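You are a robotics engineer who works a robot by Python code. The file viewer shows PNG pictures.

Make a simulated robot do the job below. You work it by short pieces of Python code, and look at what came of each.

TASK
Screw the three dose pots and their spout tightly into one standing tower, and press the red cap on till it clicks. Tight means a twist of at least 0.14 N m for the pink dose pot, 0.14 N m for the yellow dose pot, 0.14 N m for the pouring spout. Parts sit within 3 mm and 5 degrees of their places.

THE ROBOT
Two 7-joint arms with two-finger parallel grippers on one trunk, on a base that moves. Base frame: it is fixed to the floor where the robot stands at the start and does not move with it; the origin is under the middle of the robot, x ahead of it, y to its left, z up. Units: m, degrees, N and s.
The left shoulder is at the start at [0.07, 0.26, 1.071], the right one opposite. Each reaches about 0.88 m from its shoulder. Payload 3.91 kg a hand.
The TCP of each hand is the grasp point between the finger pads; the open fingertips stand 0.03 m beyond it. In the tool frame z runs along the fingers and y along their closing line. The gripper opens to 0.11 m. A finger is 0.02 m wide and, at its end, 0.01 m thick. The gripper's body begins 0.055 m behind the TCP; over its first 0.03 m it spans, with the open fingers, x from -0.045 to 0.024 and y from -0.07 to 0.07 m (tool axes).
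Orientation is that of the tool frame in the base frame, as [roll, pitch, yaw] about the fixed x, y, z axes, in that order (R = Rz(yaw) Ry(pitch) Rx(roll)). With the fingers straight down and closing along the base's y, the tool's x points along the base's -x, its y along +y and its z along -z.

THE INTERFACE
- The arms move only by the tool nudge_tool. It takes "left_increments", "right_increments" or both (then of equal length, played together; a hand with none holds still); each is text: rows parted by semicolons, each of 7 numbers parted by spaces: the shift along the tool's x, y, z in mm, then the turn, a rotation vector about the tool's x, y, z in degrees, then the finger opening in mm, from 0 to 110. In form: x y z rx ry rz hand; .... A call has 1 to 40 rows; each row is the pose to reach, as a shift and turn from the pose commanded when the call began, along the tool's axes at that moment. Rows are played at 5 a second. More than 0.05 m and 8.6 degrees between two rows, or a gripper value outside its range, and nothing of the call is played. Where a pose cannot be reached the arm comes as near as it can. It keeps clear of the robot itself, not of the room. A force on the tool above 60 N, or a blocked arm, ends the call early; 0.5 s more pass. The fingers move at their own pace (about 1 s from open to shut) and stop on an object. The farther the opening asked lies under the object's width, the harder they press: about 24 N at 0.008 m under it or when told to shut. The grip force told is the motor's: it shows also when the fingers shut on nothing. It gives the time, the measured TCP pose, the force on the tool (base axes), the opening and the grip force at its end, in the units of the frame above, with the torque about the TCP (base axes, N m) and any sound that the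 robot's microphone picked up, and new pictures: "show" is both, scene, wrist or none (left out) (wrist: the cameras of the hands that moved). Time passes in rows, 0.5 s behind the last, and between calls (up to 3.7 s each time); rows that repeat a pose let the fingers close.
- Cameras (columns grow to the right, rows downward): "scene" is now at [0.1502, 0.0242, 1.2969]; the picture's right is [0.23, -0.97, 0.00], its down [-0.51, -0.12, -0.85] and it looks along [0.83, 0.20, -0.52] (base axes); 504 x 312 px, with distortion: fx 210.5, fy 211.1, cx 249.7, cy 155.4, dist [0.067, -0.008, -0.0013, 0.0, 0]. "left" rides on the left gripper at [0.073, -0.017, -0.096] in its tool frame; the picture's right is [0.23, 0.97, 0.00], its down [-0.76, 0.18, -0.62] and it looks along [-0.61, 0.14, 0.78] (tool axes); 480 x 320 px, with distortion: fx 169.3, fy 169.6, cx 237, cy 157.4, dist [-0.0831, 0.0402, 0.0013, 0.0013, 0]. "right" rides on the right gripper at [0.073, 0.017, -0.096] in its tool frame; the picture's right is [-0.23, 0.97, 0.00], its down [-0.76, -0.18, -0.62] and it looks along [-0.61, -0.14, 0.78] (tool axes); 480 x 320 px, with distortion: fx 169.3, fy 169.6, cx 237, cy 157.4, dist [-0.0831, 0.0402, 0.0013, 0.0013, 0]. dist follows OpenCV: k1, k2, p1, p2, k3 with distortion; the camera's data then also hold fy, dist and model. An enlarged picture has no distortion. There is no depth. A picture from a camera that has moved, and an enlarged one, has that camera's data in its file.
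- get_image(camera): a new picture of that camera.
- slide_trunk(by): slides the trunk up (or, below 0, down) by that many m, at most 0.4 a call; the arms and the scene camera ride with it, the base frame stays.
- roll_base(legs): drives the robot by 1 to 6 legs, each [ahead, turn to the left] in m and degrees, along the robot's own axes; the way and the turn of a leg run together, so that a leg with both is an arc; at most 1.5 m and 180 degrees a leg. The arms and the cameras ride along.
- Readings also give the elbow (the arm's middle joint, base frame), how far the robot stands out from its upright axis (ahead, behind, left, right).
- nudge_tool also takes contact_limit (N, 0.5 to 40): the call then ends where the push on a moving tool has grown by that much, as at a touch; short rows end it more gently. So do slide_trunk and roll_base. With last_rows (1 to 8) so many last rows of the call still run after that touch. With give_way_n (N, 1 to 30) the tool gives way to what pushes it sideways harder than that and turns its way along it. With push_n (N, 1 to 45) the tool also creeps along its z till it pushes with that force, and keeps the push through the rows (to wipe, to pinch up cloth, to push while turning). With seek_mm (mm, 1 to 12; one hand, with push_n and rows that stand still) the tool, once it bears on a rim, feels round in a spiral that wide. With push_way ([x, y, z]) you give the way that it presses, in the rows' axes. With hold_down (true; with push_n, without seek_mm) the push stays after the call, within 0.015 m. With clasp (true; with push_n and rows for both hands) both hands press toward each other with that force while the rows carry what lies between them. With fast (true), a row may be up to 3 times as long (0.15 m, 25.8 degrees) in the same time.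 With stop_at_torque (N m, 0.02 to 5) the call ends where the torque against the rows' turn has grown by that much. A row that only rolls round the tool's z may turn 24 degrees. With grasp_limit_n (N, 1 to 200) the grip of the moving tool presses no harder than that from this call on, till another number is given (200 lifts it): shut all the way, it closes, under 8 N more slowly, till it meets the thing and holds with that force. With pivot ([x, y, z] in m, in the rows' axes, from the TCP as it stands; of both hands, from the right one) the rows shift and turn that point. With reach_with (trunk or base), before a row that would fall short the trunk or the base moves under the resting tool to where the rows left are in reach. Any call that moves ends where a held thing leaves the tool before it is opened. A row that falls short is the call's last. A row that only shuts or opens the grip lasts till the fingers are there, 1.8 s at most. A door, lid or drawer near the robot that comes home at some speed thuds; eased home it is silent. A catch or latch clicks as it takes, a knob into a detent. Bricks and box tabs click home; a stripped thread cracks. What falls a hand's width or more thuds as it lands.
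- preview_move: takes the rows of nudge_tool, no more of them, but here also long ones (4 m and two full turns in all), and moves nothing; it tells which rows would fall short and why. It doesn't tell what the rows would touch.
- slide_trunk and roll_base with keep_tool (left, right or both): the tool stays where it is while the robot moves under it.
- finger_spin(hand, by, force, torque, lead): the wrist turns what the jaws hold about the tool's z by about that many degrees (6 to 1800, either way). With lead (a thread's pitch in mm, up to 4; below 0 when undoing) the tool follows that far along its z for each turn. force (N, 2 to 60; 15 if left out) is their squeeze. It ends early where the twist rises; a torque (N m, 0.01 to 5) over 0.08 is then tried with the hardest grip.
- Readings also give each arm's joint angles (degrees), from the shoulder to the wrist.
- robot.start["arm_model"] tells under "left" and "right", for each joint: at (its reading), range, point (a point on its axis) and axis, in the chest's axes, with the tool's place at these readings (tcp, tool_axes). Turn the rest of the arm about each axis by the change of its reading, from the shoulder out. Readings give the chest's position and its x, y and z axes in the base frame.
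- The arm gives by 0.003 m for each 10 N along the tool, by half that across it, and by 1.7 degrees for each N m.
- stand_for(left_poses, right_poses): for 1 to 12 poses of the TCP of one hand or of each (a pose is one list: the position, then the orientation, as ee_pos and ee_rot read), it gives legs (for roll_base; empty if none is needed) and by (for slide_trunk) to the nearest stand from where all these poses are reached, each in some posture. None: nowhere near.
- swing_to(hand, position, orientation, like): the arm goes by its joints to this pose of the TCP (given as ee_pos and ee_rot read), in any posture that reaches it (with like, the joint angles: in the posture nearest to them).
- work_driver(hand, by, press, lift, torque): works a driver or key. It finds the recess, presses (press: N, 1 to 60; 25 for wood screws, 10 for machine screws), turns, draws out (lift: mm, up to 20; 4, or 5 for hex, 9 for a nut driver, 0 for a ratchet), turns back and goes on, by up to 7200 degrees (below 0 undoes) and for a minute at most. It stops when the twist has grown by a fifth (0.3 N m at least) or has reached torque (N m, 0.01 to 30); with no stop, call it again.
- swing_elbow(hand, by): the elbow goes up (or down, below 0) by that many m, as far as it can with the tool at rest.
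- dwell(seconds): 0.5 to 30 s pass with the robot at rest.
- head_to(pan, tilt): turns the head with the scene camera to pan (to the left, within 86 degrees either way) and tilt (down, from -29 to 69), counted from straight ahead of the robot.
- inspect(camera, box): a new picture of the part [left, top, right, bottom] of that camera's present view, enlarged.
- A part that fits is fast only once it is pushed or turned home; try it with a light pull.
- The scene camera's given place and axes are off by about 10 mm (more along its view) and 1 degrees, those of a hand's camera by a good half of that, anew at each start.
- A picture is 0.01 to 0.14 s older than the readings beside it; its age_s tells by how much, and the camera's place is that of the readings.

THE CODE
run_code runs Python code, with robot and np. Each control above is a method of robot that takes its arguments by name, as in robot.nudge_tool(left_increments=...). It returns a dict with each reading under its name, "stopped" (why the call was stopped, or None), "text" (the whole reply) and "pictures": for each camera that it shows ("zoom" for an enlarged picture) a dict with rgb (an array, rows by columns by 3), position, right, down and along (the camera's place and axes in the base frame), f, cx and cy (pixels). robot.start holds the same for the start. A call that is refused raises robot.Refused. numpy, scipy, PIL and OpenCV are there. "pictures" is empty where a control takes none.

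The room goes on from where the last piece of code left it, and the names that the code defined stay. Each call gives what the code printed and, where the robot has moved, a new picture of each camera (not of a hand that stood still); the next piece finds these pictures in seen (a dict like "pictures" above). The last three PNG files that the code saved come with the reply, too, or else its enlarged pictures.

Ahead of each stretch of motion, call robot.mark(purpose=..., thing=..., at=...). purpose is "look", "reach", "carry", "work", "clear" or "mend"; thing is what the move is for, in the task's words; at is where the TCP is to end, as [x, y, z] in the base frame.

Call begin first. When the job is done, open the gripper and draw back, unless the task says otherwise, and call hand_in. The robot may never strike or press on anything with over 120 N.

Request:
begin()

```text
The code runs in /workdir/runs/start0.
t: 0.0
left_ee_pos: [0.5561, 0.3025, 1.1124]
left_ee_rot: [-179.9, 0.0, -180.0]
left_wrist_force: [0.2, 0.4, -1.5]
left_ft_torque: [-0.01, -0.01, 0.03]
left_gripper_width: 0.11
left_grasp_force: 0.1
left_joint angles: [141.7, 19.5, -136.2, 75.3, -83.6, 51.6, 128.2]
left_elbow: [0.3131, 0.3634, 1.3423]
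right_ee_pos: [0.3092, -0.0674, 1.1995]
right_ee_rot: [-179.9, -0.1, -179.9]
right_wrist_force: [0.4, -0.2, 0.1]
right_ft_torque: [-0.02, -0.03, -0.03]
right_gripper_width: 0.1102
right_grasp_force: 0.1
right_joint angles: [153.5, 12.4, -88.9, 106.1, -83.6, 63.6, -171.7]
right_elbow: [0.2395, -0.3112, 1.4109]
trunk travel left (down, up): [-0.581, 0.359]
robot x, y, heading: [0.0021, 0.0001, 0.1]
stands out: [0.61, 0.284, 0.449, 0.365]
chest position: [0.0, 0.0005, 1.0707]
chest axes: [[1.0, 0.0, -0.0001], [0.0, 1.0, -0.0001], [0.0001, 0.0001, 1.0]]
head pan, tilt: [13.6, 31.3]
at 0 s; pictures: scene, right, left
```

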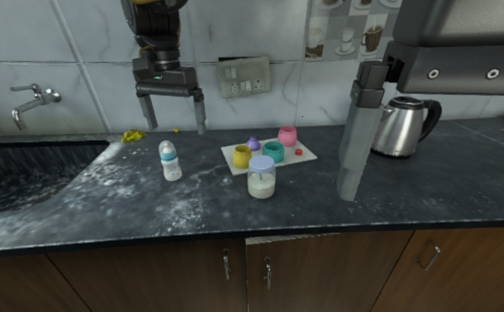

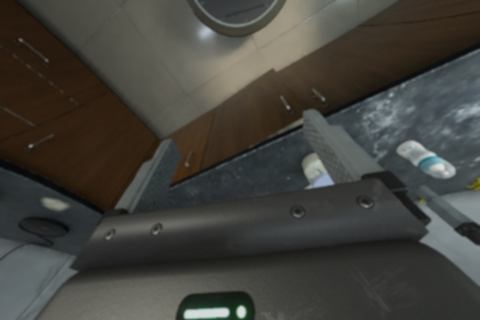

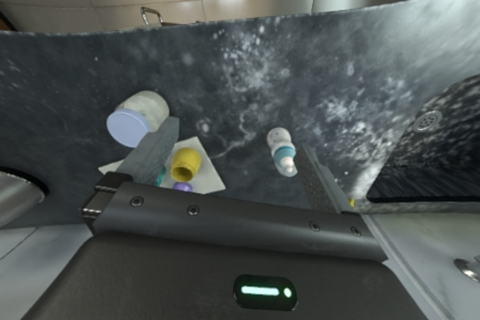

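```python
r = robot.inspect(camera="scene", box=[215,115,325,205])
print(r['text'])
z=r['pictures']['zoom']
print({k:v for k,v in z.items() if k!='rgb'}, z['rgb'].shape)
print(robot.start.keys())
print(robot.start['arm_model'])
for c,p in robot.start['pictures'].items():
    print(c,{k:v for k,v in p.items() if k!='rgb'})
```

```text
3.49 times; it has an f, cx and cy of its own
{'position': array([0.1502, 0.0242, 1.2969]), 'right': array([ 0.2346, -0.9721,  0.    ]), 'down': array([-0.505 , -0.1219, -0.8545]), 'along': array([ 0.8306,  0.2004, -0.5195]), 'f': 735.5, 'cx': 181.9, 'cy': 140.2, 'age_s': 0.085} (313, 504, 3)
dict_keys(['stopped', 'text', 't', 'left_ee_pos', 'left_ee_rot', 'left_wrist_force', 'left_ft_torque', 'left_gripper_width', 'left_grasp_force', 'left_joint angles', 'left_elbow', 'right_ee_pos', 'right_ee_rot', 'right_wrist_force', 'right_ft_torque', 'right_gripper_width', 'right_grasp_force', 'right_joint angles', 'right_elbow', 'trunk travel left (down, up)', 'robot x, y, heading', 'stands out', 'chest position', 'chest axes', 'head pan, tilt', 'pictures', 'arm_model'])
{'left': {'at': [141.72, 19.5, -136.17, 75.29, -83.65, 51.55, 128.22], 'range': [[-66.0, 170.0], [-23.0, 147.0], [-147.0, 147.0], [2.0, 144.0], [-84.0, 84.0], [-115.0, 115.0], [-172.0, 172.0]], 'point': [[0.0698, 0.1877, 0.0001], [0.0698, 0.2601, 0.0001], [0.1361, 0.298, 0.0841], [0.3128, 0.3661, 0.2719], [0.5184, 0.2544, 0.2802], [0.5559, 0.3021, 0.232], [0.5559, 0.3021, 0.177]], 'axis': [[0.0, -1.0, -0.0001], [-0.785, 0.0, 0.6195], [-0.5839, -0.3338, -0.74], [0.3945, 0.6801, -0.618], [-0.3847, -0.4885, -0.7832], [-0.7858, 0.6185, 0.0001], [0.0001, 0.0, 1.0]], 'slides': [False, False, False, False, False, False, False], 'tcp': [0.5559, 0.3021, 0.042], 'tool_axes': [[-1.0, -0.0002, 0.0001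], [-0.0002, 1.0, 0.0], [-0.0001, 0.0, -1.0]]}, 'right': {'at': [153.49, 12.41, -88.87, 106.1, -83.65, 63.57, -171.69], 'range': [[-66.0, 170.0], [-23.0, 147.0], [-147.0, 147.0], [2.0, 144.0], [-84.0, 84.0], [-115.0, 115.0], [-172.0, 172.0]], 'point': [[0.0698, -0.1879, 0.0001], [0.0698, -0.2602, 0.0001], [0.1193, -0.2846, 0.0993], [0.2372, -0.3113, 0.337], [0.2402, -0.0778, 0.3534], [0.3089, -0.0677, 0.3189], [0.3089, -0.0677, 0.2639]], 'axis': [[0.0, -1.0, -0.0001], [0.8949, 0.0, -0.4462], [0.4358, -0.215, 0.874], [-0.8967, -0.0193, 0.4423], [0.4404, 0.0642, 0.8955], [-0.1446, 0.9895, 0.0001], [0.0001, 0.0002, -1.0]], 'slides': [False, False, False, False, False, False, False], 'tcp': [0.3089, -0.0677, 0.1289], 'tool_axes': [[-1.0, -0.0001, -0.0001], [-0.0001, 1.0, 0.0002], [0.0001, 0.0002, -1.0]]}}
scene {'position': array([0.1502, 0.0242, 1.2969]), 'right': array([ 0.2346, -0.9721,  0.    ]), 'down': array([-0.505 , -0.1219, -0.8545]), 'along': array([ 0.8306,  0.2004, -0.5195]), 'f': 210.5, 'cx': 249.7, 'cy': 155.4, 'fy': 211.1, 'dist': array([ 0.067 , -0.008 , -0.0013,  0.    ,  0.    ]), 'model': 'radial', 'age_s': 0.085}
right {'position': array([ 0.2378, -0.0496,  1.2939]), 'right': array([0.227 , 0.9739, 0.001 ]), 'down': array([ 0.7616, -0.1782,  0.6231]), 'along': array([ 0.6071, -0.1407, -0.7821]), 'f': 169.3, 'cx': 237.0, 'cy': 157.4, 'fy': 169.6, 'dist': array([-0.0831,  0.0402,  0.0013,  0.0013,  0.    ]), 'model': 'radial', 'age_s': 0.101}
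left {'position': array([0.4838, 0.2841, 1.2077]), 'right': array([-0.2269,  0.9739, -0.0012]), 'down': array([0.7615, 0.1782, 0.6232]), 'along': array([ 0.6072,  0.1404, -0.7821]), 'f': 169.3, 'cx': 237.0, 'cy': 157.4, 'fy': 169.6, 'dist': array([-0.0831,  0.0402,  0.0013,  0.0013,  0.    ]), 'model': 'radial', 'age_s': 0.097}
at 0 s; pictures: 002_zoom.png
```

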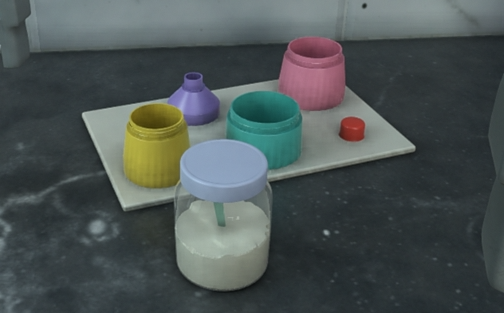

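```python
from PIL import Image
import cv2
def save(p,name,scale=1):
    im=Image.fromarray(np.asarray(p['rgb']).astype(np.uint8))
    if scale!=1: im=im.resize((int(im.width*scale),int(im.height*scale)),Image.LANCZOS)
    im.save(name)
def zoom(cam,box,name=None,scale=2):
    r=robot.inspect(camera=cam,box=box); z=r['pictures']['zoom']
    if name: save(z,name,scale)
    return z
zA=zoom('scene',[222,130,278,172],'a.png')
zB=zoom('scene',[256,120,312,168],'b.png')
zL=zoom('left',[130,130,230,200],'c.png')
for z in (zA,zB,zL): print({k:v for k,v in z.items() if k!='rgb'}, z['rgb'].shape)
```

```text
{'position': array([0.1502, 0.0242, 1.2969]), 'right': array([ 0.2346, -0.9721,  0.    ]), 'down': array([-0.505 , -0.1219, -0.8545]), 'along': array([ 0.8306,  0.2004, -0.5195]), 'f': 1574.3, 'cx': 249.6, 'cy': 189.0, 'age_s': 0.085} (313, 504, 3)
{'position': array([0.1502, 0.0242, 1.2969]), 'right': array([ 0.2346, -0.9721,  0.    ]), 'down': array([-0.505 , -0.1219, -0.8545]), 'along': array([ 0.8306,  0.2004, -0.5195]), 'f': 1378.2, 'cx': 28.7, 'cy': 230.5, 'age_s': 0.085} (313, 504, 3)
{'position': array([0.4838, 0.2841, 1.2077]), 'right': array([-0.2269,  0.9739, -0.0012]), 'down': array([0.7615, 0.1782, 0.6232]), 'along': array([ 0.6072,  0.1404, -0.7821]), 'f': 751.0, 'cx': 500.9, 'cy': 125.6, 'age_s': 0.097} (320, 480, 3)
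at 0 s; pictures: a.png, b.png, c.png
```

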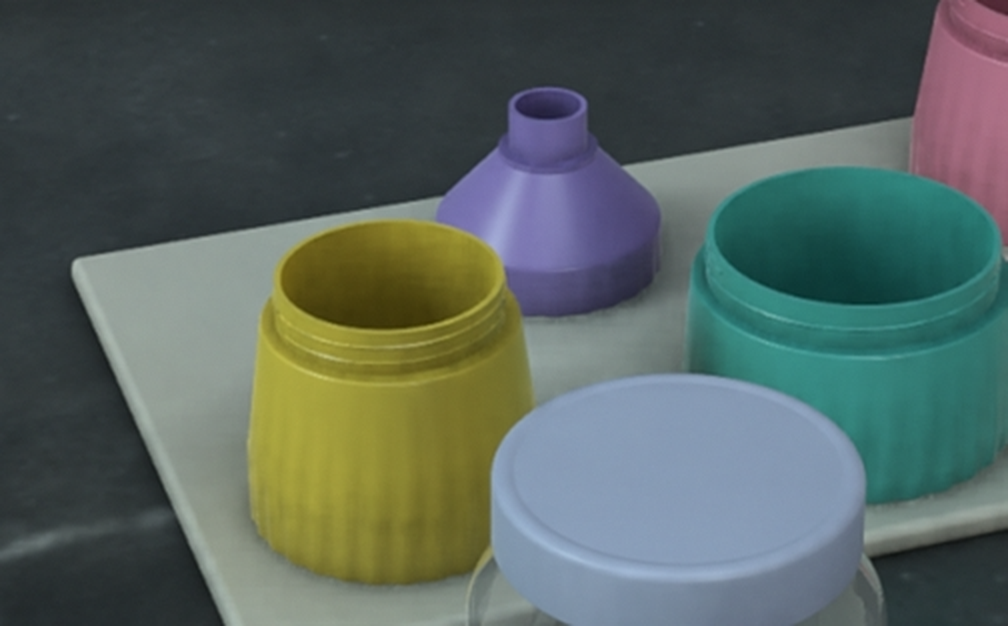

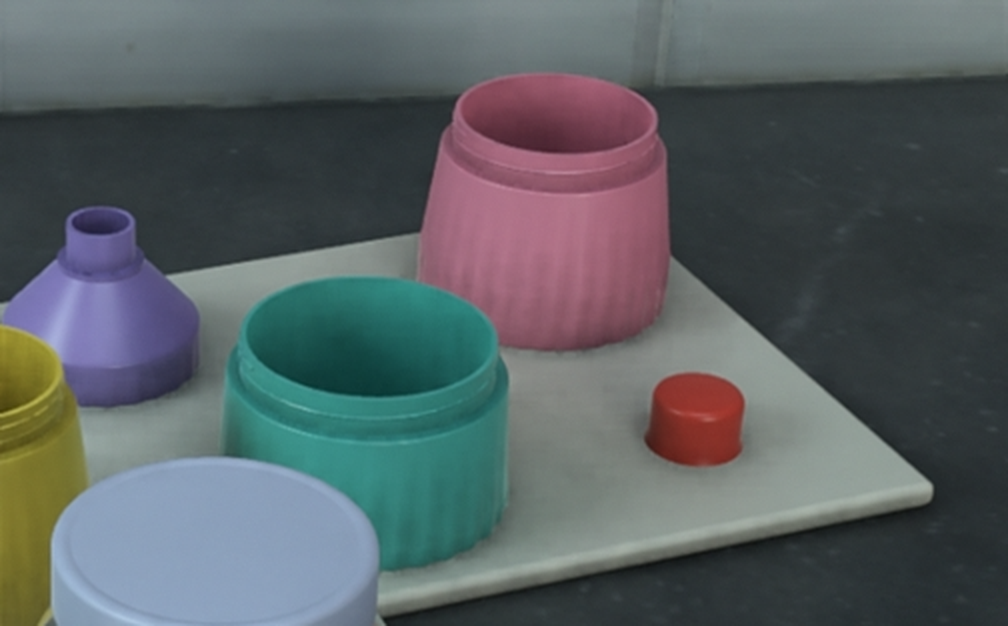

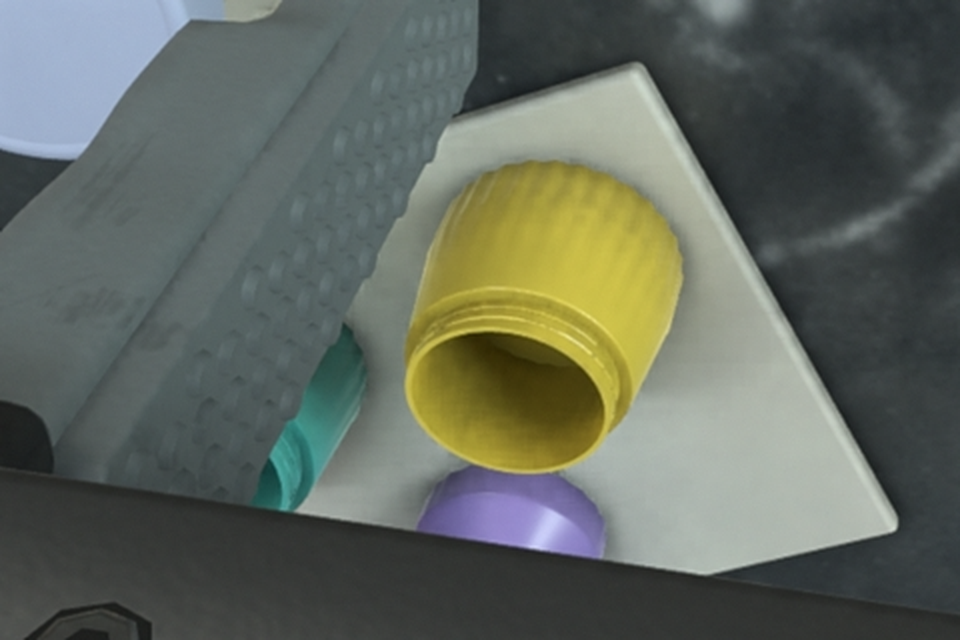

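```python
from scipy.spatial.transform import Rotation as Rot
from scipy.optimize import least_squares
np.set_printoptions(precision=4,suppress=True,linewidth=160)
def ray(p,u,v):
    if 'dist' in p and p.get('dist') is not None:
        K=np.array([[p['f'],0,p['cx']],[0,p.get('fy',p['f']),p['cy']],[0,0,1]])
        x,y=cv2.undistortPointsIter(np.array([[[u,v]]],float),K,np.array(p['dist'],float),None,None,(3,100,1e-9))[0,0]
    else:
        x=(u-p['cx'])/p['f']; y=(v-p['cy'])/p['f']
    d=np.array(p['along'])+x*np.array(p['right'])+y*np.array(p['down'])
    return np.array(p['position']),d/np.linalg.norm(d)
def proj(p,X):
    X=np.atleast_2d(X)-np.array(p['position'])
    z=X@np.array(p['along']); x=X@np.array(p['right'])/z; y=X@np.array(p['down'])/z
    if 'dist' in p and p.get('dist') is not None:
        k1,k2,p1,p2,k3=p['dist']; r2=x*x+y*y; c=1+k1*r2+k2*r2*r2+k3*r2**3
        x,y=x*c+2*p1*x*y+p2*(r2+2*x*x), y*c+p1*(r2+2*y*y)+2*p2*x*y
    return np.stack([p['cx']+p['f']*x,p['cy']+p.get('fy',p['f'])*y],-1)
def tri(rays):
    A=np.zeros((3,3));b=np.zeros(3)
    for o,d in rays:
        M=np.eye(3)-np.outer(d,d);A+=M;b+=M@o
    X=np.linalg.solve(A,b)
    return X,[np.linalg.norm(np.cross(X-o,d)) for o,d in rays]
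def onz(p,u,v,z):
    o,d=ray(p,u,v); return o+d*(z-o[2])/d[2]
s=lambda u:(u+.5)/2-.5
print(tri([ray(zA,s(77),s(261)),ray(zL,s(893),s(525))]))
print(tri([ray(z,s(0),s(0)),ray(zL,s(893),s(525))]) if 0 else '')
print(tri([ray(zA,s(390),s(275)),ray(zL,s(508),s(400))]))
z0=r['pictures']['zoom']
print(tri([ray(z0,124,208),ray(zL,s(637),s(67))]))
```

```text
(array([0.9055, 0.3376, 0.8426]), [np.float64(0.004423936317855792), np.float64(0.0044239363178560295)])

(array([0.8045, 0.2133, 0.9086]), [np.float64(0.005060257796959879), np.float64(0.005060257796959854)])
(array([0.7331, 0.2301, 0.8374]), [np.float64(0.004239144701104651), np.float64(0.004239144701104677)])
at 0 s; pictures: none, as the robot has not moved
```

```python
S=robot.start['pictures']['scene']
zm=0.84
def P(p,u,v,z,sc=2): return onz(p,(u+.5)/sc-.5,(v+.5)/sc-.5,z)
print('mat corners',P(zA,77,261,zm),P(z0,124,208,zm,1),P(zB,930,487,zm))
print('counter edge',[P(S,u,v,0.835,1) for u,v in [(5,250),(250,231),(480,222)]])
print('wall',[P(S,u,v,0.835,1) for u,v in [(180,131),(330,124),(480,118)]])
def cyl(p,front,left,right,rimc,rimw,sc=2):
    # base: front point on mat, radius from silhouette
    F=P(p,*front,zm,sc); o=np.array(p['position'])
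    _,dl=ray(p,left[0]/sc,left[1]/sc);_,dr=ray(p,right[0]/sc,right[1]/sc)
    al=np.arctan2(dl[1],dl[0]);ar=np.arctan2(dr[1],dr[0]);am=(al+ar)/2;h=(al-ar)/2
    D=np.linalg.norm((F-o)[:2])/(1-np.sin(h)); c=o[:2]+D*np.array([np.cos(am),np.sin(am)])
    _,d=ray(p,rimc[0]/sc,rimc[1]/sc); t=D/np.linalg.norm(d[:2]); T=o+d*t
    depth=(T-o)@p['along']
    return c,2*D*np.sin(h),T,T[2]-zm,rimw/sc/p['f']*depth
print('yellow',cyl(zA,(392,583),(249,495),(535,420),(390,275),232))
print('spout',cyl(zA,(548,316),(436,220),(661,225),(548,103),79))
print('teal',cyl(zB,(365,571),(223,430),(509,430),(369,337),260))
print('pink',cyl(zB,(543,350),(418,262),(670,262),(556,113),204))
print('cap',cyl(zB,(692,465),(645,440),(742,445),(699,397),92))
print('jar',cyl(z0,(223,291),(175,230),(270,230),(223,162),88,1))
save(S,'a.png',3)
```

```text
mat corners [0.9166 0.3385 0.84  ] [0.7349 0.2271 0.84  ] [ 0.93   -0.0696  0.84  ]
counter edge [array([0.3426, 0.6566, 0.835 ]), array([0.5156, 0.1115, 0.835 ]), array([ 0.7002, -0.4738,  0.835 ])]
wall [array([1.039 , 0.6087, 0.835 ]), array([ 1.3147, -0.1498,  0.835 ]), array([ 1.5608, -0.9273,  0.835 ])]
yellow (array([0.8138, 0.2132]), np.float64(0.07468115218820892), array([0.814 , 0.2126, 0.908 ]), np.float64(0.06797882200385186), np.float64(0.05829597561337182))
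spout (array([0.9502, 0.2022]), np.float64(0.06648549826420602), array([0.9501, 0.2027, 0.8918]), np.float64(0.05175699234208231), np.float64(0.022848560665523467))
teal (array([0.8841, 0.1036]), np.float64(0.0873991757650089), array([0.884 , 0.1043, 0.8957]), np.float64(0.05568130248018022), np.float64(0.07866617927523817))
pink (array([1.0344, 0.0612]), np.float64(0.0871883301051268), array([1.0343, 0.0619, 0.9084]), np.float64(0.06841755776360314), np.float64(0.0698457115006421))
cap (array([0.9412, 0.0037]), np.float64(0.030480723072671762), array([0.9412, 0.0039, 0.8562]), np.float64(0.01622818377021351), np.float64(0.02943498872073133))
jar (array([0.6794, 0.1137]), np.float64(0.08693690036421658), array([0.6792, 0.1151, 0.9491]), np.float64(0.10913674810778107), np.float64(0.07636583619313374))
at 0 s; pictures: a.png
```

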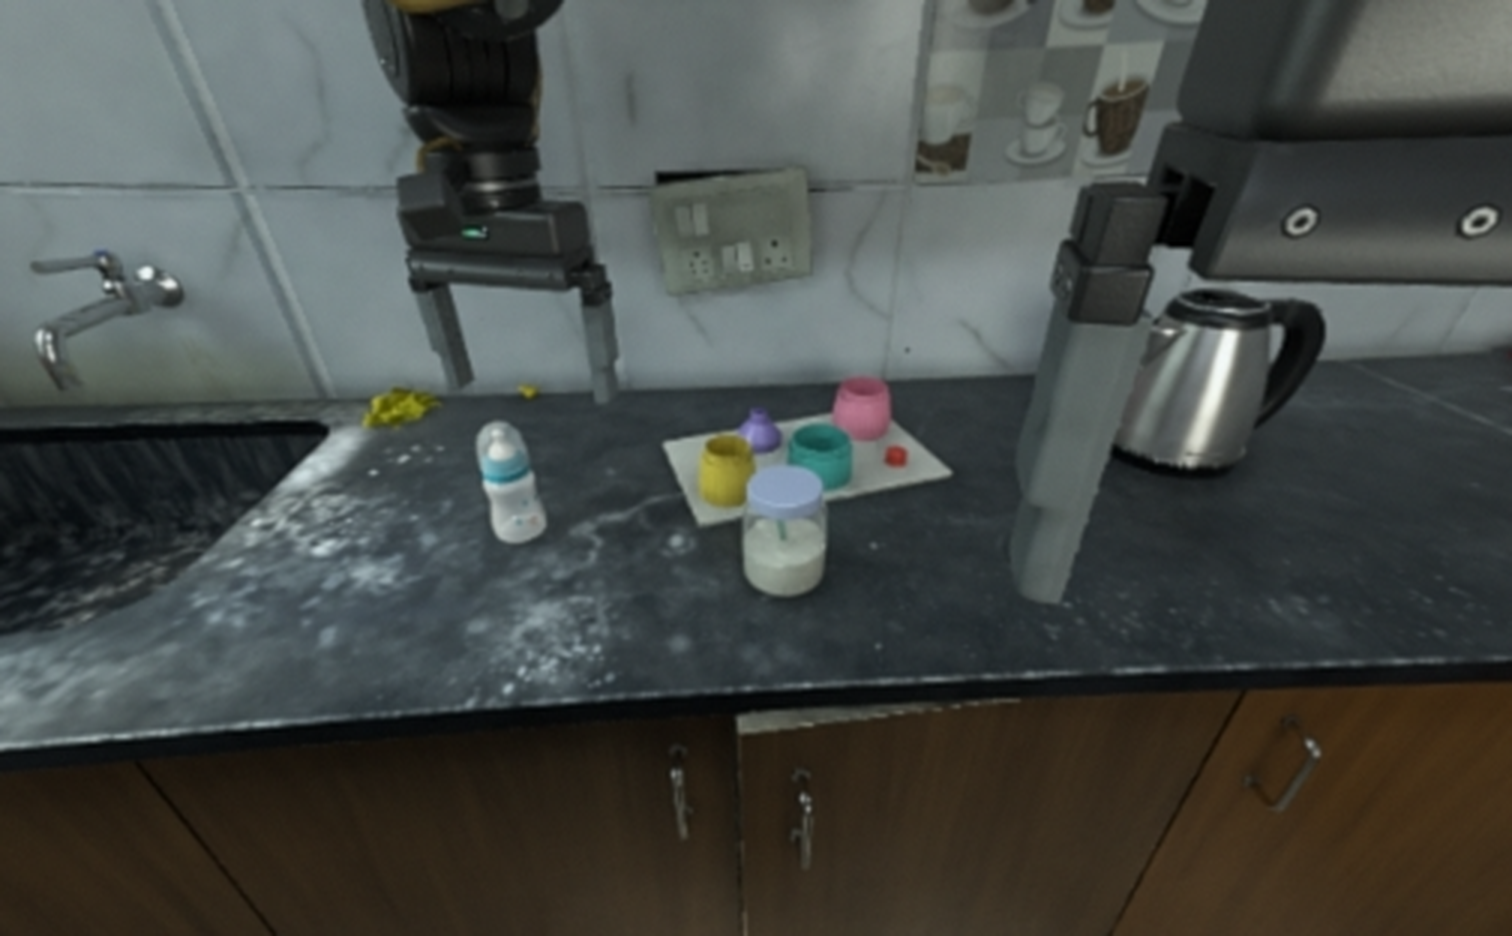

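```python
AM=robot.start['arm_model']
def fk(hand,q,allpts=False):
    m=AM[hand]; R=np.eye(3); t=np.zeros(3); pts=[]
    for i in range(7):
        a=np.array(m['axis'][i]);a=a/np.linalg.norm(a);p=np.array(m['point'][i])
        pts.append(R@p+t)
        Ri=Rot.from_rotvec(a*np.radians(q[i]-m['at'][i])).as_matrix()
        t=R@(p-Ri@p)+t; R=R@Ri
    T=R@np.array(m['tcp'])+t; Rt=R@np.array(m['tool_axes']).T
    return (T,Rt,np.array(pts)) if allpts else (T,Rt)
for h in ('left','right'):
    print(fk(h,[0,0,0,0,0,0,0],True))
    print([ (q4,np.round(np.linalg.norm(fk(h,[0,0,0,q4,0,0,0],True)[2][5]-np.array(AM[h]['point'][1])),3)) for q4 in (2,10,20,30,40,60,90,120)])
Rr=robot.start['pictures']['right']
zb=zoom('right',[150,0,330,120],'a.png')
print({k:v for k,v in zb.items() if k!='rgb'})
save(Rr,'b.png',2)
print(robot.stand_for(left_poses=[[1.034,0.061,0.885,180,0,180],[1.034,0.061,0.97,180,0,180],[0.814,0.213,0.885,180,0,180],[0.884,0.104,1.1,180,0,180]]))
```

```text
(array([ 0.07  ,  0.2603, -0.8779]), array([[-1.    , -0.    ,  0.0003],
       [-0.    ,  1.    ,  0.0002],
       [-0.0003,  0.0002, -1.    ]]), array([[ 0.0698,  0.1877,  0.0001],
       [ 0.0698,  0.2601,  0.0001],
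       [ 0.0698,  0.2601, -0.1134],
       [ 0.1009,  0.2602, -0.3783],
       [ 0.0699,  0.2603, -0.6104],
       [ 0.0699,  0.2602, -0.6879],
       [ 0.07  ,  0.2603, -0.7429]]))
[(2, np.float64(0.689)), (10, np.float64(0.691)), (20, np.float64(0.688)), (30, np.float64(0.681)), (40, np.float64(0.668)), (60, np.float64(0.628)), (90, np.float64(0.533)), (120, np.float64(0.402))]
(array([ 0.0698, -0.2602, -0.8779]), array([[-1.    , -0.    ,  0.0001],
       [-0.    ,  1.    , -0.0001],
       [-0.0001, -0.0001, -1.    ]]), array([[ 0.0698, -0.1879,  0.0001],
       [ 0.0698, -0.2602,  0.0001],
       [ 0.0698, -0.2602, -0.1134],
       [ 0.1008, -0.2601, -0.3783],
       [ 0.0698, -0.2602, -0.6103],
       [ 0.0698, -0.2602, -0.6879],
       [ 0.0698, -0.2602, -0.7429]]))
[(2, np.float64(0.689)), (10, np.float64(0.691)), (20, np.float64(0.688)), (30, np.float64(0.681)), (40, np.float64(0.668)), (60, np.float64(0.628)), (90, np.float64(0.533)), (120, np.float64(0.402))]
{'position': array([ 0.2378, -0.0496,  1.2939]), 'right': array([0.227 , 0.9739, 0.001 ]), 'down': array([ 0.7616, -0.1782,  0.6231]), 'along': array([ 0.6071, -0.1407, -0.7821]), 'f': 425.4, 'cx': 233.2, 'cy': 414.1, 'age_s': 0.101}
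{'stopped': None, 'text': 'legs: [[0.0, -36.9], [0.375, 0.0], [0.0, 6.9]]\nby: 0.0', 'legs': [[0.0, -36.9], [0.375, 0.0], [0.0, 6.9]], 'by': 0.0, 'pictures': {}}
at 0 s; pictures: scene, a.png, b.png
```

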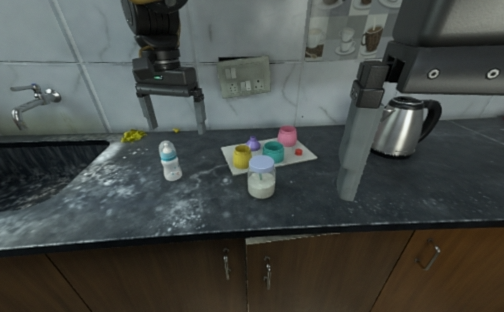

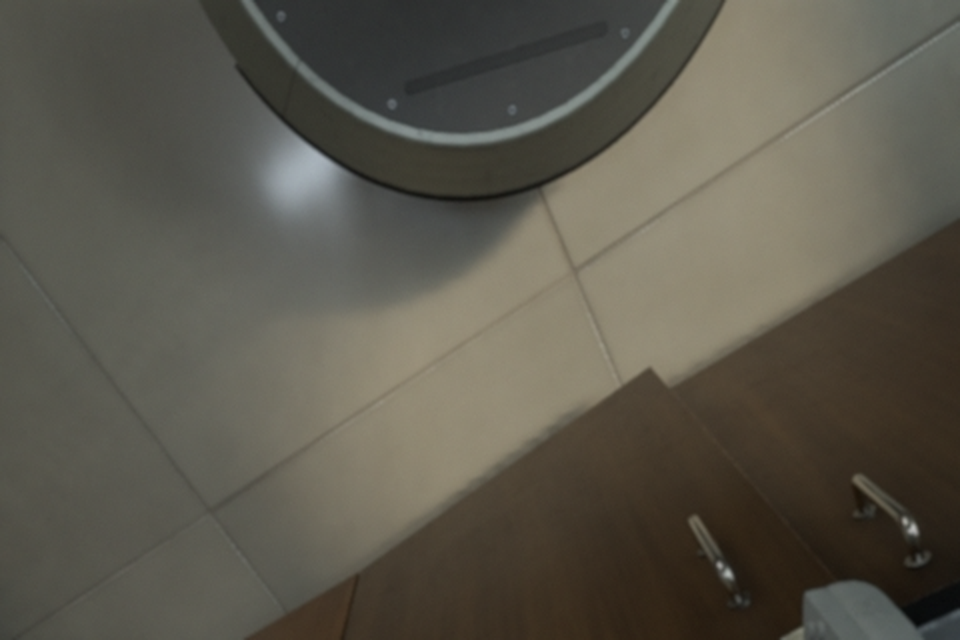

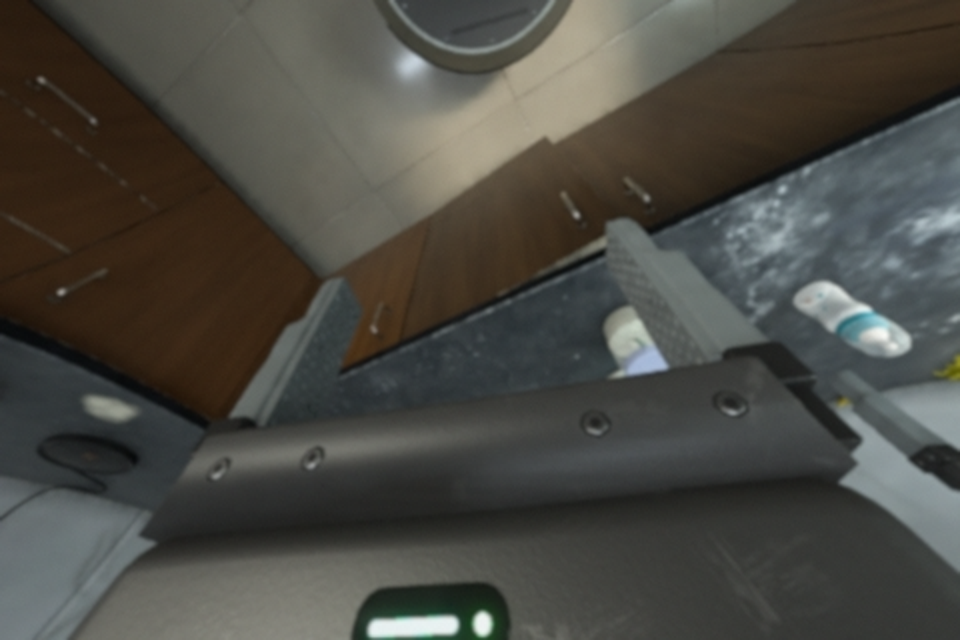

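```python
n=np.array([np.cos(np.radians(17.6)),np.sin(np.radians(17.6)),0]); tt=np.array([-n[1],n[0],0])
pts=[(237,68),(300,137),(380,185),(470,200),(560,182),(640,125),(700,45),(722,3)]
for z in (0.02,0.05,0.1,0.15,0.2,0.25):
    Q=np.array([P(zb,u,v,z) for u,v in pts])[:,:2]
    A=np.c_[2*Q,np.ones(len(Q))];sol=np.linalg.lstsq(A,(Q**2).sum(1),rcond=None)[0]
    print(z,sol[:2],np.sqrt(sol[2]+sol[0]**2+sol[1]**2))
nt=lambda X:(np.round(X,3),round(X@n,3),round(X@tt,3))
for z in (0,0.05,0.1):
    print('door',z,[nt(P(zb,u,v,z)) for u,v in [(650,368),(358,576),(672,386),(958,218)]])
print('side counter',[nt(P(Rr,u,v,0.835)) for u,v in [(0,330),(200,428)]])
print('front counter',[nt(P(Rr,u,v,0.835)) for u,v in [(345,375),(605,255),(955,98)]])
# handles
print(nt(tri([ray(S,803/3,780/3),ray(zb,735/2,590/2)])[0]),nt(tri([ray(S,806/3,865/3),ray(zb,694/2,518/2)])[0]))
print(nt(tri([ray(S,1315/3,745/3),ray(Rr,372/2,328/2)])[0]))
print('bottle',cyl(S,(518,542),(487,515),(546,520),(500,425),50,3))
print('kettle',cyl(S,(1190,472),(1110,440),(1250,430),(1228,300),90,3))
```

```text
0.02 [-0.0248  0.007 ] 0.3175771530235708
0.05 [-0.0186  0.0057] 0.3100982970767091
0.1 [-0.0083  0.0035] 0.29763353716527285
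0.15 [0.002  0.0013] 0.28516877725383694
0.2 [ 0.0123 -0.001 ] 0.27270401734240063
0.25 [ 0.0226 -0.0032] 0.2602392574309643
door 0 [(array([0.519, 0.142, 0.   ]), np.float64(0.538), np.float64(-0.022)), (array([ 0.708, -0.334,  0.   ]), np.float64(0.574), np.float64(-0.532)), (array([0.548, 0.169, 0.   ]), np.float64(0.574), np.float64(-0.005)), (array([0.439, 0.529, 0.   ]), np.float64(0.579), np.float64(0.371))]
door 0.05 [(array([0.508, 0.134, 0.05 ]), np.float64(0.525), np.float64(-0.026)), (array([ 0.69 , -0.323,  0.05 ]), np.float64(0.56), np.float64(-0.516)), (array([0.536, 0.16 , 0.05 ]), np.float64(0.56), np.float64(-0.009)), (array([0.432, 0.507, 0.05 ]), np.float64(0.565), np.float64(0.352))]
door 0.1 [(array([0.498, 0.127, 0.1  ]), np.float64(0.513), np.float64(-0.03)), (array([ 0.672, -0.312,  0.1  ]), np.float64(0.546), np.float64(-0.5)), (array([0.524, 0.152, 0.1  ]), np.float64(0.546), np.float64(-0.014)), (array([0.424, 0.484, 0.1  ]), np.float64(0.55), np.float64(0.333))]
side counter [(array([ 0.43 , -0.974,  0.835]), np.float64(0.115), np.float64(-1.058)), (array([ 0.786, -0.881,  0.835]), np.float64(0.483), np.float64(-1.078))]
front counter [(array([ 0.685, -0.426,  0.835]), np.float64(0.524), np.float64(-0.613)), (array([0.524, 0.09 , 0.835]), np.float64(0.527), np.float64(-0.073)), (array([0.411, 0.466, 0.835]), np.float64(0.533), np.float64(0.32))]
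(array([0.473, 0.058, 0.802]), np.float64(0.469), np.float64(-0.087)) (array([0.453, 0.05 , 0.722]), np.float64(0.447), np.float64(-0.089))
(array([ 0.545, -0.296,  0.878]), np.float64(0.43), np.float64(-0.447))
bottle (array([0.684 , 0.4366]), np.float64(0.061567817354484806), array([0.6868, 0.433 , 0.9737]), np.float64(0.133704707492447), np.float64(0.055067128769803776))
kettle (array([ 1.0852, -0.3765]), np.float64(0.14727561608365342), array([ 1.0866, -0.3731,  1.0448]), np.float64(0.20477596934937814), np.float64(0.11816913501002481))
at 0 s; pictures: none, as the robot has not moved
```

```python
zg=zoom('scene',[100,0,230,140],'a.png',3)
def pose(r,h): return np.array(r[h+'_ee_pos']),Rot.from_euler('xyz',r[h+'_ee_rot'],degrees=True).as_matrix()
T,R=pose(robot.start,'left')
im=np.array(Image.open('a.png').convert('RGB')).copy()
for q in [(0,0,0),(0,.055,.03),(0,-.055,.03),(0.073,-0.017,-0.096),(0.024,.07,-.055),(0.024,-.07,-.055),(0.024,.07,-.085),(0.024,-.07,-.085),(-.045,.07,-.055),(-.045,-.07,-.055),(0,0,-.19)]:
    u,v=(proj(zg,T+R@np.array(q))[0]+.5)*3-.5
    cv2.circle(im,(int(u),int(v)),4,(255,0,0),-1)
Image.fromarray(im).save('a.png')
```

```text
at 0 s; pictures: a.png
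```

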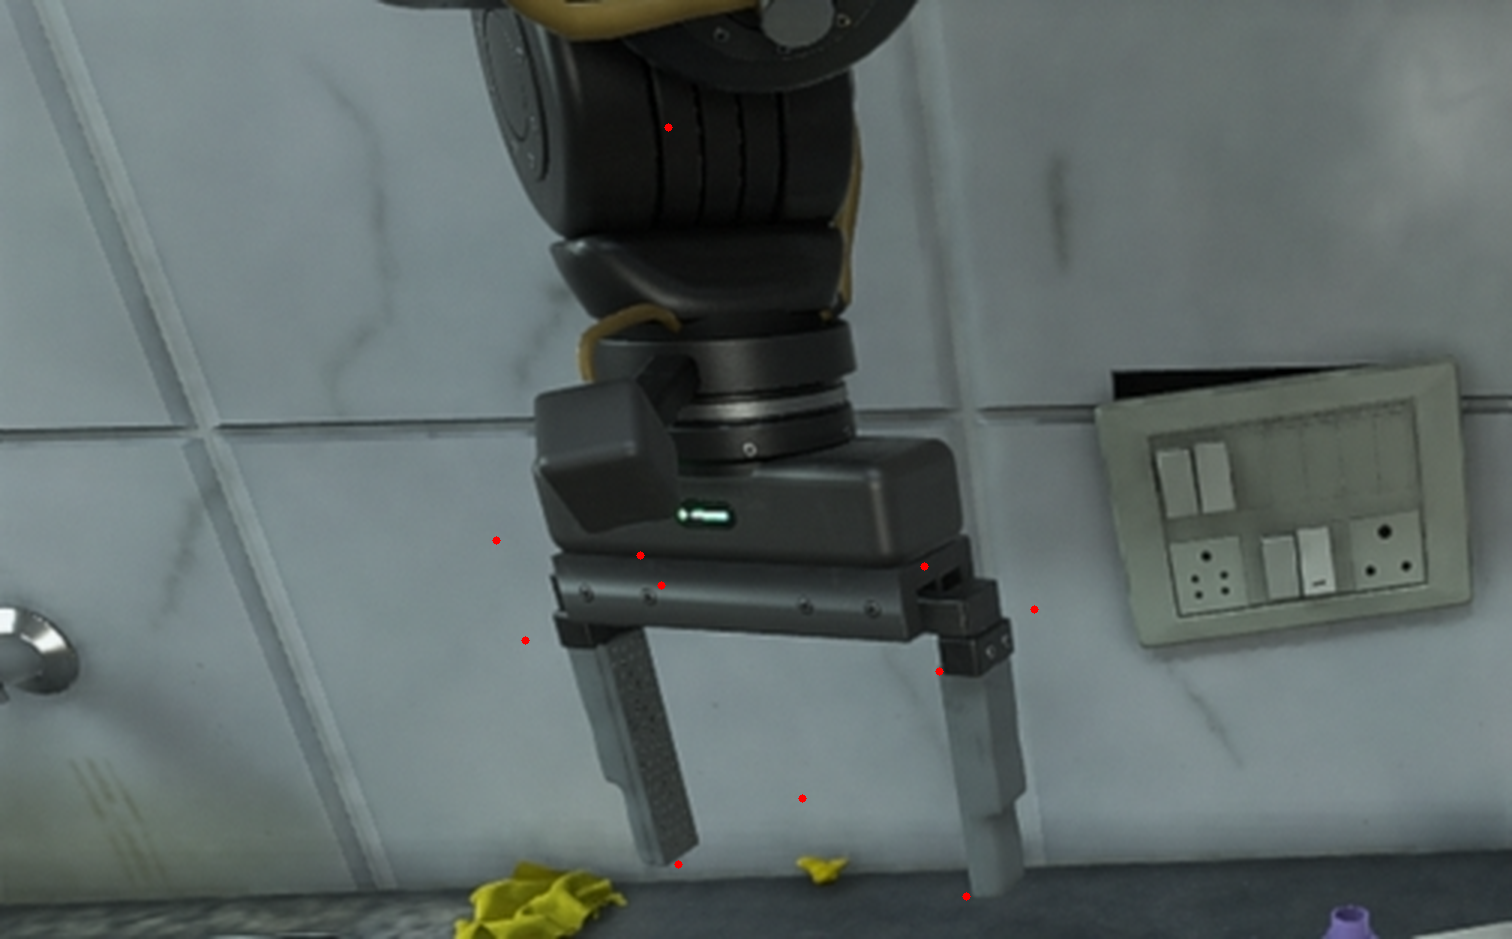

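```python
def Rz(a): return Rot.from_euler('z',a,degrees=True).as_matrix()
def Rdown(xh):
    # fingers down, tool x (camera side) pointing to heading xh
    x=np.array([np.cos(np.radians(xh)),np.sin(np.radians(xh)),0]);z=np.array([0,0,-1.]);return np.c_[x,np.cross(z,x),z]
def Rside(head,tilt):
    c,s_=np.cos(np.radians(tilt)),np.sin(np.radians(tilt))
    z=np.array([c,0,-s_]);x=np.array([s_,0,c]);return Rz(head)@np.c_[x,np.cross(z,x),z]
def ik(hand,T,R,stand,q0,w=1e-4,marg=4):
    bx,by,bh,bz=stand; Rb=Rz(bh); Tl=Rb.T@(np.array(T)-[bx,by,bz]); Rl=Rb.T@R
    lo,hi=np.array(AM[hand]['range']).T; lo=lo+marg;hi=hi-marg
    q0=np.clip(q0,lo+1e-3,hi-1e-3)
    def f(q):
        t,r=fk(hand,q); return np.r_[t-Tl,0.2*Rot.from_matrix(r@Rl.T).as_rotvec(),w*np.radians(q-q0)]
    s_=least_squares(f,q0,bounds=(lo,hi),x_scale=30,max_nfev=60)
    pts=fk(hand,s_.x,True)[2]@Rb.T+[bx,by,bz]
    return s_.x,np.linalg.norm(s_.fun[:6]),pts
qL=np.array(robot.start['left_joint angles']);qR=np.array(robot.start['right_joint angles'])
teal=np.array([0.884,0.104,0.868])
for (nn,t_,h) in [(0.21,-0.28,-10),(0.21,-0.30,-5),(0.21,-0.36,0),(0.21,-0.24,-12)]:
    b=nn*n+t_*tt; st=(b[0],b[1],h,1.07); print('stand',np.round(st,3))
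    for nm,T in [('pink',(1.034,.061,.91)),('pinkup',(1.034,.061,.99)),('teal',(.884,.104,.955)),('top',(.884,.104,1.1)),('yel',(.814,.213,.91)),('cap',(.941,.004,.872))]:
        q,e,p=ik('left',T,Rdown(180),st,qL); print(' ',nm,q.round(0),round(e,4),p[3].round(2))
    for hd in (50,65):
        R=Rside(hd,14);q,e,p=ik('right',teal-0.015*R[:,2],R,st,np.array([90,10,-88,50,0,0,-50.])); print('  hold',hd,q.round(0),round(e,4),p[3].round(2),p[4].round(2))
```

```text
stand [  0.285  -0.203 -10.      1.07 ]
  pink [ 106.   14. -143.   29.  -78.   50.  114.] 0.0062 [0.77 0.05 1.15]
  pinkup [ 116.   15. -143.   35.  -80.   50.  115.] 0.0193 [0.75 0.06 1.21]
  teal [ 132.   40. -136.   93.  -73.   30.  144.] 0.0 [0.67 0.22 1.26]
  top [ 146.   31. -143.   82.  -80.   46.  133.] 0.0108 [0.63 0.18 1.33]
  yel [ 137.   61. -138.  104.  -80.   19.  136.] 0.0 [0.61 0.33 1.2 ]
  cap [ 114.   28. -127.   78.  -69.   25.  148.] 0.0 [0.74 0.14 1.19]
  hold 50 [  67.  -19.  -90.   67.   -2.  -26. -109.] 0.0327 [ 0.65 -0.38  0.94] [ 0.73 -0.16  0.92]
  hold 65 [  71.  -19.  -90.   60.   -7.   -8. -108.] 0.0253 [ 0.66 -0.38  0.95] [ 0.77 -0.17  0.93]
stand [ 0.291 -0.222 -5.     1.07 ]
  pink [ 106.    9. -143.   28.  -74.   50.  115.] 0.0147 [0.75 0.04 1.15]
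  pinkup [ 114.   10. -143.   30.  -79.   51.  113.] 0.0268 [0.74 0.04 1.2 ]
  teal [ 129.   35. -134.   88.  -72.   31.  140.] 0.0 [0.66 0.21 1.26]
  top [ 143.   25. -143.   75.  -80.   49.  127.] 0.0069 [0.63 0.16 1.33]
  yel [ 132.   55. -135.  100.  -78.   20.  132.] 0.0 [0.6  0.31 1.21]
  cap [ 115.   21. -133.   75.  -63.   31.  148.] 0.0 [0.73 0.11 1.2 ]
  hold 50 [  68.  -19.  -90.   65.   -1.  -30. -107.] 0.015 [ 0.67 -0.36  0.94] [ 0.74 -0.14  0.92]
  hold 65 [  71.  -19.  -90.   58.   -7.  -10. -107.] 0.0045 [ 0.68 -0.36  0.96] [ 0.78 -0.15  0.93]
stand [ 0.309 -0.28   0.     1.07 ]
  pink [ 106.    9. -143.   28.  -73.   50.  112.] 0.0194 [0.75 0.02 1.15]
  pinkup [ 113.    9. -143.   30.  -77.   51.  109.] 0.0313 [0.73 0.02 1.2 ]
  teal [ 129.   34. -137.   84.  -71.   33.  133.] 0.0 [0.65 0.17 1.26]
  top [ 141.   25. -143.   72.  -80.   49.  120.] 0.0111 [0.62 0.12 1.33]
  yel [ 133.   51. -142.   93.  -72.   24.  124.] 0.0 [0.58 0.26 1.22]
  cap [ 115.   20. -134.   74.  -62.   32.  142.] 0.0 [0.72 0.09 1.2 ]
  hold 50 [  68.  -19.  -90.   65.    1.  -33. -107.] 0.0299 [ 0.7  -0.39  0.94] [ 0.75 -0.16  0.92]
  hold 65 [  70.  -19.  -90.   58.   -5.  -15. -107.] 0.0157 [ 0.71 -0.39  0.95] [ 0.78 -0.17  0.93]
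stand [  0.273  -0.165 -12.      1.07 ]
  pink [ 106.   12. -143.   29.  -77.   50.  117.] 0.008 [0.77 0.06 1.15]
  pinkup [ 115.   13. -143.   34.  -80.   50.  117.] 0.0208 [0.75 0.07 1.2 ]
  teal [ 132.   39. -136.   93.  -72.   30.  148.] 0.0 [0.68 0.24 1.26]
  top [ 145.   29. -143.   80.  -80.   48.  135.] 0.0067 [0.64 0.19 1.34]
  yel [ 136.   60. -136.  107.  -79.   19.  142.] 0.0 [0.62 0.35 1.2 ]
  cap [ 114.   25. -128.   76.  -68.   27.  151.] 0.0 [0.75 0.14 1.19]
  hold 50 [  68.  -19.  -89.   65.   -3.  -24. -108.] 0.0164 [ 0.63 -0.35  0.94] [ 0.73 -0.14  0.92]
  hold 65 [  72.  -19.  -90.   58.   -8.   -3. -107.] 0.0119 [ 0.64 -0.35  0.96] [ 0.76 -0.16  0.93]
at 0 s; pictures: none, as the robot has not moved
```

```python
st=(0.285,-0.203,-10,1.07)
q,e,p=ik('left',(1.034,.061,.91),Rdown(180),st,qL);print(q,e,p,fk('left',q))
print(np.linalg.norm(p[5]-p[1]))
```

```text
[ 106.2825   13.4721 -143.       28.7879  -77.8439   49.8317  113.8558] 0.006110544004667962 [[ 0.3863 -0.0303  1.0701]
 [ 0.3989  0.041   1.0701]
 [ 0.5079  0.0487  1.101 ]
 [ 0.7699  0.0467  1.1507]
 [ 1.0007  0.0073  1.1487]
 [ 1.0258  0.0614  1.0992]
 [ 1.0272  0.0612  1.0442]] (array([ 0.6884,  0.3893, -0.1607]), array([[-0.9845, -0.1736,  0.025 ],
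       [-0.1736,  0.9848,  0.0015],
       [-0.0248, -0.0029, -0.9997]]))
0.6279377324351337
at 0 s; pictures: none, as the robot has not moved
```

```python
import time
def _prep(hand):
    m=AM[hand];ax=np.array(m['axis']);ax/=np.linalg.norm(ax,axis=1)[:,None]
    K=np.array([[[0,-a[2],a[1]],[a[2],0,-a[0]],[-a[1],a[0],0]] for a in ax])
    return ax,K,K@K,np.array(m['point']),np.array(m['at']),np.array(m['tcp']),np.array(m['tool_axes']).T
PRE={h:_prep(h) for h in AM}
def fkJ(hand,q):
    ax,K,K2,pt,at,tcp,ta=PRE[hand];R=np.eye(3);t=np.zeros(3);pts=np.zeros((7,3));axs=np.zeros((7,3));d=np.radians(q-at)
    for i in range(7):
        pts[i]=R@pt[i]+t;axs[i]=R@ax[i]
        Ri=np.eye(3)+np.sin(d[i])*K[i]+(1-np.cos(d[i]))*K2[i];t=R@(pt[i]-Ri@pt[i])+t;R=R@Ri
    T=R@tcp+t
    return T,R@ta,pts,np.r_[np.cross(axs,T-pts).T,axs.T]
def ik(hand,T,R,stand,q0,w=1e-3,marg=3):
    bx,by,bh,bz=stand; Rb=Rz(bh); Tl=Rb.T@(np.array(T)-[bx,by,bz]); Rl=Rb.T@R
    lo,hi=np.array(AM[hand]['range']).T; lo=lo+marg;hi=hi-marg
    q0=np.clip(q0,lo+1e-3,hi-1e-3);k=np.pi/180
    def f(q):
        t,r,_,_=fkJ(hand,q); return np.r_[t-Tl,0.3*Rot.from_matrix(r@Rl.T).as_rotvec(),w*k*(q-q0)]
    def J(q):
        j=fkJ(hand,q)[3].copy();j[3:]*=0.3;return np.r_[j,w*np.eye(7)]*k
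    s_=least_squares(f,q0,jac=J,bounds=(lo,hi),x_scale=30,max_nfev=60)
    pts=fkJ(hand,s_.x)[2]@Rb.T+[bx,by,bz]
    return s_.x,np.linalg.norm(s_.fun[:6]),pts
t0=time.time()
for bz in (1.07,1.15,1.22,1.3):
  for t_ in (-0.12,-0.2,-0.28):
    for h in (-20,-10,0,10):
        b=0.21*n+t_*tt; st=(b[0],b[1],h,bz)
        es=[ik('left',T,Rdown(180),st,qL)[1] for T in [(1.034,.061,.91),(1.034,.061,.96),(.884,.104,1.1)]]
        out=[]
        for hd in (40,60):
            R=Rside(hd,14);q,e,p=ik('right',teal-0.015*R[:,2],R,st,np.array([80,0,-95,50,0,0,-100.]));out+=[round(e*1000),round(p[3][2],2)]
        if max(es)<0.008: print(bz,t_,h,np.round(np.array(es)*1000),[float(o) for o in out])
print(time.time()-t0)
```

```text
1.15 -0.2 -20 [0. 0. 0.] [53.0, 0.95, 46.0, 0.98]
1.15 -0.28 -10 [0. 3. 0.] [50.0, 0.96, 31.0, 0.98]
1.22 -0.2 -20 [0. 0. 0.] [64.0, 0.99, 60.0, 1.02]
1.22 -0.28 -20 [0. 0. 0.] [116.0, 0.97, 106.0, 1.0]
1.22 -0.28 -10 [0. 0. 0.] [61.0, 0.99, 46.0, 1.01]
1.3 -0.2 -20 [0. 0. 0.] [85.0, 1.04, 84.0, 1.06]
1.3 -0.28 -20 [0. 0. 0.] [132.0, 1.03, 125.0, 1.05]
1.3 -0.28 -10 [5. 0. 0.] [83.0, 1.04, 71.0, 1.06]
2.001598596572876
at 0 s; pictures: none, as the robot has not moved
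```

```python
seedsL=[qL,np.array([70,0,-10,40,0,-90,0.]),np.array([70,20,-50,50,-50,-60,60.]),np.array([80,20,-90,50,-80,0,120.])]
for bz in (1.07,1.15,1.22):
  for t_ in (-0.12,-0.2,-0.28):
    for h in (-10,-5,0,5,10,17):
        b=0.21*n+t_*tt; st=(b[0],b[1],h,bz)
        es=[ik('left',(1.034,.061,.96),Rdown(180),st,s0)[1] for s0 in seedsL]
        e2=[ik('left',T,Rdown(180),st,qL)[1] for T in [(.884,.104,1.1),(.95,.202,1.08),(.941,.004,.872),(.941,.004,1.08)]]
        out=[]
        for hd in (45,62):
            R=Rside(hd,14);q,e,p=ik('right',teal-0.015*R[:,2],R,st,np.array([80,0,-95,50,0,0,-100.]));out+=[round(e*1000),round(p[3][2],2),round(q[1])]
        if out[3]<4: print(bz,t_,h,np.round(np.array(es)*1000),np.round(np.array(e2)*1000),[float(o) for o in out])
```

```text
1.07 -0.12 -10 [56.  9.  9. 56.] [ 2. 33.  0. 34.] [0.0, 0.97, -5.0, 0.0, 0.98, -4.0]
1.07 -0.12 -5 [71. 28. 28. 71.] [ 9. 40.  4. 46.] [0.0, 0.97, 2.0, 0.0, 0.98, 4.0]
1.07 -0.12 0 [86. 47. 47. 86.] [19. 51. 20. 58.] [0.0, 0.97, 8.0, 0.0, 0.98, 11.0]
1.07 -0.12 5 [101.  67.  67. 101.] [31. 64. 36. 70.] [0.0, 0.97, 15.0, 0.0, 0.98, 18.0]
1.07 -0.12 10 [117.  88.  88. 117.] [41. 76. 59. 83.] [0.0, 0.97, 21.0, 0.0, 0.99, 25.0]
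1.07 -0.12 17 [144. 134. 144. 144.] [ 57.  94. 100. 113.] [0.0, 0.97, 31.0, 0.0, 0.99, 35.0]
1.07 -0.2 -10 [33.  0.  0. 33.] [ 0. 33.  0. 11.] [0.0, 0.97, -15.0, 0.0, 0.98, -13.0]
1.07 -0.2 -5 [47.  0.  0. 47.] [ 0. 35.  0. 22.] [0.0, 0.96, -9.0, 0.0, 0.98, -6.0]
1.07 -0.2 0 [62. 18. 18. 62.] [ 5. 42.  0. 34.] [0.0, 0.96, -2.0, 0.0, 0.98, 1.0]
1.07 -0.2 5 [77. 37. 37. 77.] [15. 53.  6. 46.] [0.0, 0.96, 4.0, 0.0, 0.98, 8.0]
1.07 -0.2 10 [93. 57. 57. 93.] [26. 65. 22. 58.] [0.0, 0.96, 10.0, 0.0, 0.98, 15.0]
1.07 -0.2 17 [114.  88.  88. 114.] [41. 83. 54. 76.] [0.0, 0.96, 19.0, 0.0, 0.98, 24.0]
1.07 -0.28 -5 [30.  0.  0. 30.] [ 2. 39.  0.  6.] [2.0, 0.94, -20.0, 0.0, 0.98, -17.0]
1.07 -0.28 0 [44.  0.  0. 44.] [ 2. 42.  0. 16.] [0.0, 0.96, -14.0, 0.0, 0.97, -10.0]
1.07 -0.28 5 [59. 14. 14. 59.] [ 7. 49.  0. 27.] [0.0, 0.96, -8.0, 0.0, 0.97, -3.0]
1.07 -0.28 10 [74. 33. 33. 74.] [16. 60.  0. 39.] [0.0, 0.96, -1.0, 0.0, 0.97, 3.0]
1.07 -0.28 17 [95. 61. 61. 95.] [31. 78. 20. 56.] [0.0, 0.96, 7.0, 0.0, 0.97, 13.0]
1.15 -0.12 -10 [45.  5.  5. 45.] [ 0.  4.  0. 10.] [0.0, 1.0, -7.0, 0.0, 1.01, -6.0]
1.15 -0.12 -5 [61. 24. 24. 61.] [ 0. 15.  2. 24.] [0.0, 1.0, 0.0, 0.0, 1.01, 1.0]
1.15 -0.12 0 [77. 44. 44. 77.] [ 0. 28. 19. 38.] [0.0, 1.0, 6.0, 0.0, 1.01, 8.0]
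1.15 -0.12 5 [94. 64. 64. 94.] [ 6. 42. 37. 51.] [0.0, 1.0, 13.0, 0.0, 1.01, 16.0]
1.15 -0.12 10 [111.  84.  84. 111.] [19. 56. 61. 68.] [0.0, 1.0, 19.0, 0.0, 1.02, 23.0]
1.15 -0.12 17 [141. 130. 130. 141.] [ 38.  76. 102. 105.] [0.0, 1.0, 28.0, 0.0, 1.02, 32.0]
1.15 -0.2 -10 [21.  0.  0. 21.] [0. 0. 0. 0.] [0.0, 1.0, -17.0, 0.0, 1.01, -16.0]
1.15 -0.2 -5 [36.  0.  0. 36.] [0. 6. 0. 0.] [0.0, 0.99, -11.0, 0.0, 1.01, -8.0]
1.15 -0.2 0 [52. 14. 14. 52.] [ 0. 17.  0. 11.] [0.0, 0.99, -4.0, 0.0, 1.01, -1.0]
1.15 -0.2 5 [68. 34. 34. 68.] [ 0. 30.  5. 25.] [0.0, 0.99, 2.0, 0.0, 1.01, 6.0]
1.15 -0.2 10 [85. 53. 53. 85.] [ 0. 44. 22. 38.] [0.0, 0.99, 8.0, 0.0, 1.01, 12.0]
1.15 -0.2 17 [109.  84.  84. 109.] [18. 63. 56. 62.] [0.0, 0.99, 17.0, 0.0, 1.01, 22.0]
1.15 -0.28 -5 [18.  0.  0. 18.] [0. 7. 0. 0.] [11.0, 0.97, -20.0, 0.0, 1.0, -20.0]
1.15 -0.28 0 [33.  0.  0. 33.] [ 0. 13.  0.  0.] [0.0, 0.99, -16.0, 0.0, 1.0, -13.0]
1.15 -0.28 5 [49. 10. 10. 49.] [ 0. 24.  0.  4.] [0.0, 0.99, -10.0, 0.0, 1.0, -5.0]
1.15 -0.28 10 [65. 29. 29. 65.] [ 0. 37.  0. 17.] [0.0, 0.99, -3.0, 0.0, 1.0, 1.0]
1.15 -0.28 17 [88. 57. 57. 88.] [ 6. 57. 20. 36.] [0.0, 0.99, 5.0, 0.0, 1.0, 11.0]
1.22 -0.12 -10 [42.  8.  8. 42.] [0. 0. 0. 0.] [0.0, 1.03, -10.0, 0.0, 1.04, -11.0]
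1.22 -0.12 -5 [59. 27. 27. 59.] [ 0.  0.  7. 11.] [0.0, 1.03, -3.0, 0.0, 1.04, -3.0]
1.22 -0.12 0 [76. 47. 47. 76.] [ 0. 14. 25. 26.] [0.0, 1.02, 3.0, 0.0, 1.04, 5.0]
1.22 -0.12 5 [93. 67. 67. 93.] [ 0. 29. 43. 41.] [0.0, 1.02, 10.0, 0.0, 1.04, 12.0]
1.22 -0.12 10 [111.  87.  87. 111.] [ 5. 44. 67. 61.] [0.0, 1.02, 16.0, 0.0, 1.04, 19.0]
1.22 -0.12 17 [142. 131. 142. 142.] [ 29.  66. 107. 101.] [0.0, 1.02, 25.0, 0.0, 1.05, 29.0]
1.22 -0.2 -10 [17.  0.  0. 17.] [0. 0. 0. 0.] [2.0, 1.0, -20.0, 2.0, 1.03, -20.0]
1.22 -0.2 -5 [33.  0.  0. 33.] [0. 0. 0. 0.] [0.0, 1.02, -14.0, 0.0, 1.04, -13.0]
1.22 -0.2 0 [49. 17. 17. 49.] [0. 1. 0. 0.] [0.0, 1.02, -7.0, 0.0, 1.04, -5.0]
1.22 -0.2 5 [67. 37. 37. 67.] [ 0. 15. 10. 12.] [0.0, 1.02, -1.0, 0.0, 1.03, 2.0]
1.22 -0.2 10 [84. 56. 56. 84.] [ 0. 30. 28. 27.] [0.0, 1.02, 5.0, 0.0, 1.03, 9.0]
1.22 -0.2 17 [109.  86.  86. 109.] [ 4. 52. 62. 56.] [0.0, 1.02, 14.0, 0.0, 1.04, 19.0]
1.22 -0.28 0 [29.  0.  0. 29.] [0. 0. 0. 0.] [0.0, 1.02, -20.0, 0.0, 1.03, -17.0]
1.22 -0.28 5 [46. 13. 13. 46.] [0. 9. 0. 0.] [0.0, 1.02, -13.0, 0.0, 1.03, -9.0]
1.22 -0.28 10 [63. 32. 32. 63.] [ 0. 23.  1.  4.] [0.0, 1.02, -6.0, 0.0, 1.03, -2.0]
1.22 -0.28 17 [87. 60. 60. 87.] [ 0. 44. 26. 25.] [0.0, 1.02, 2.0, 0.0, 1.03, 8.0]
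at 0 s; pictures: none, as the robot has not moved
```

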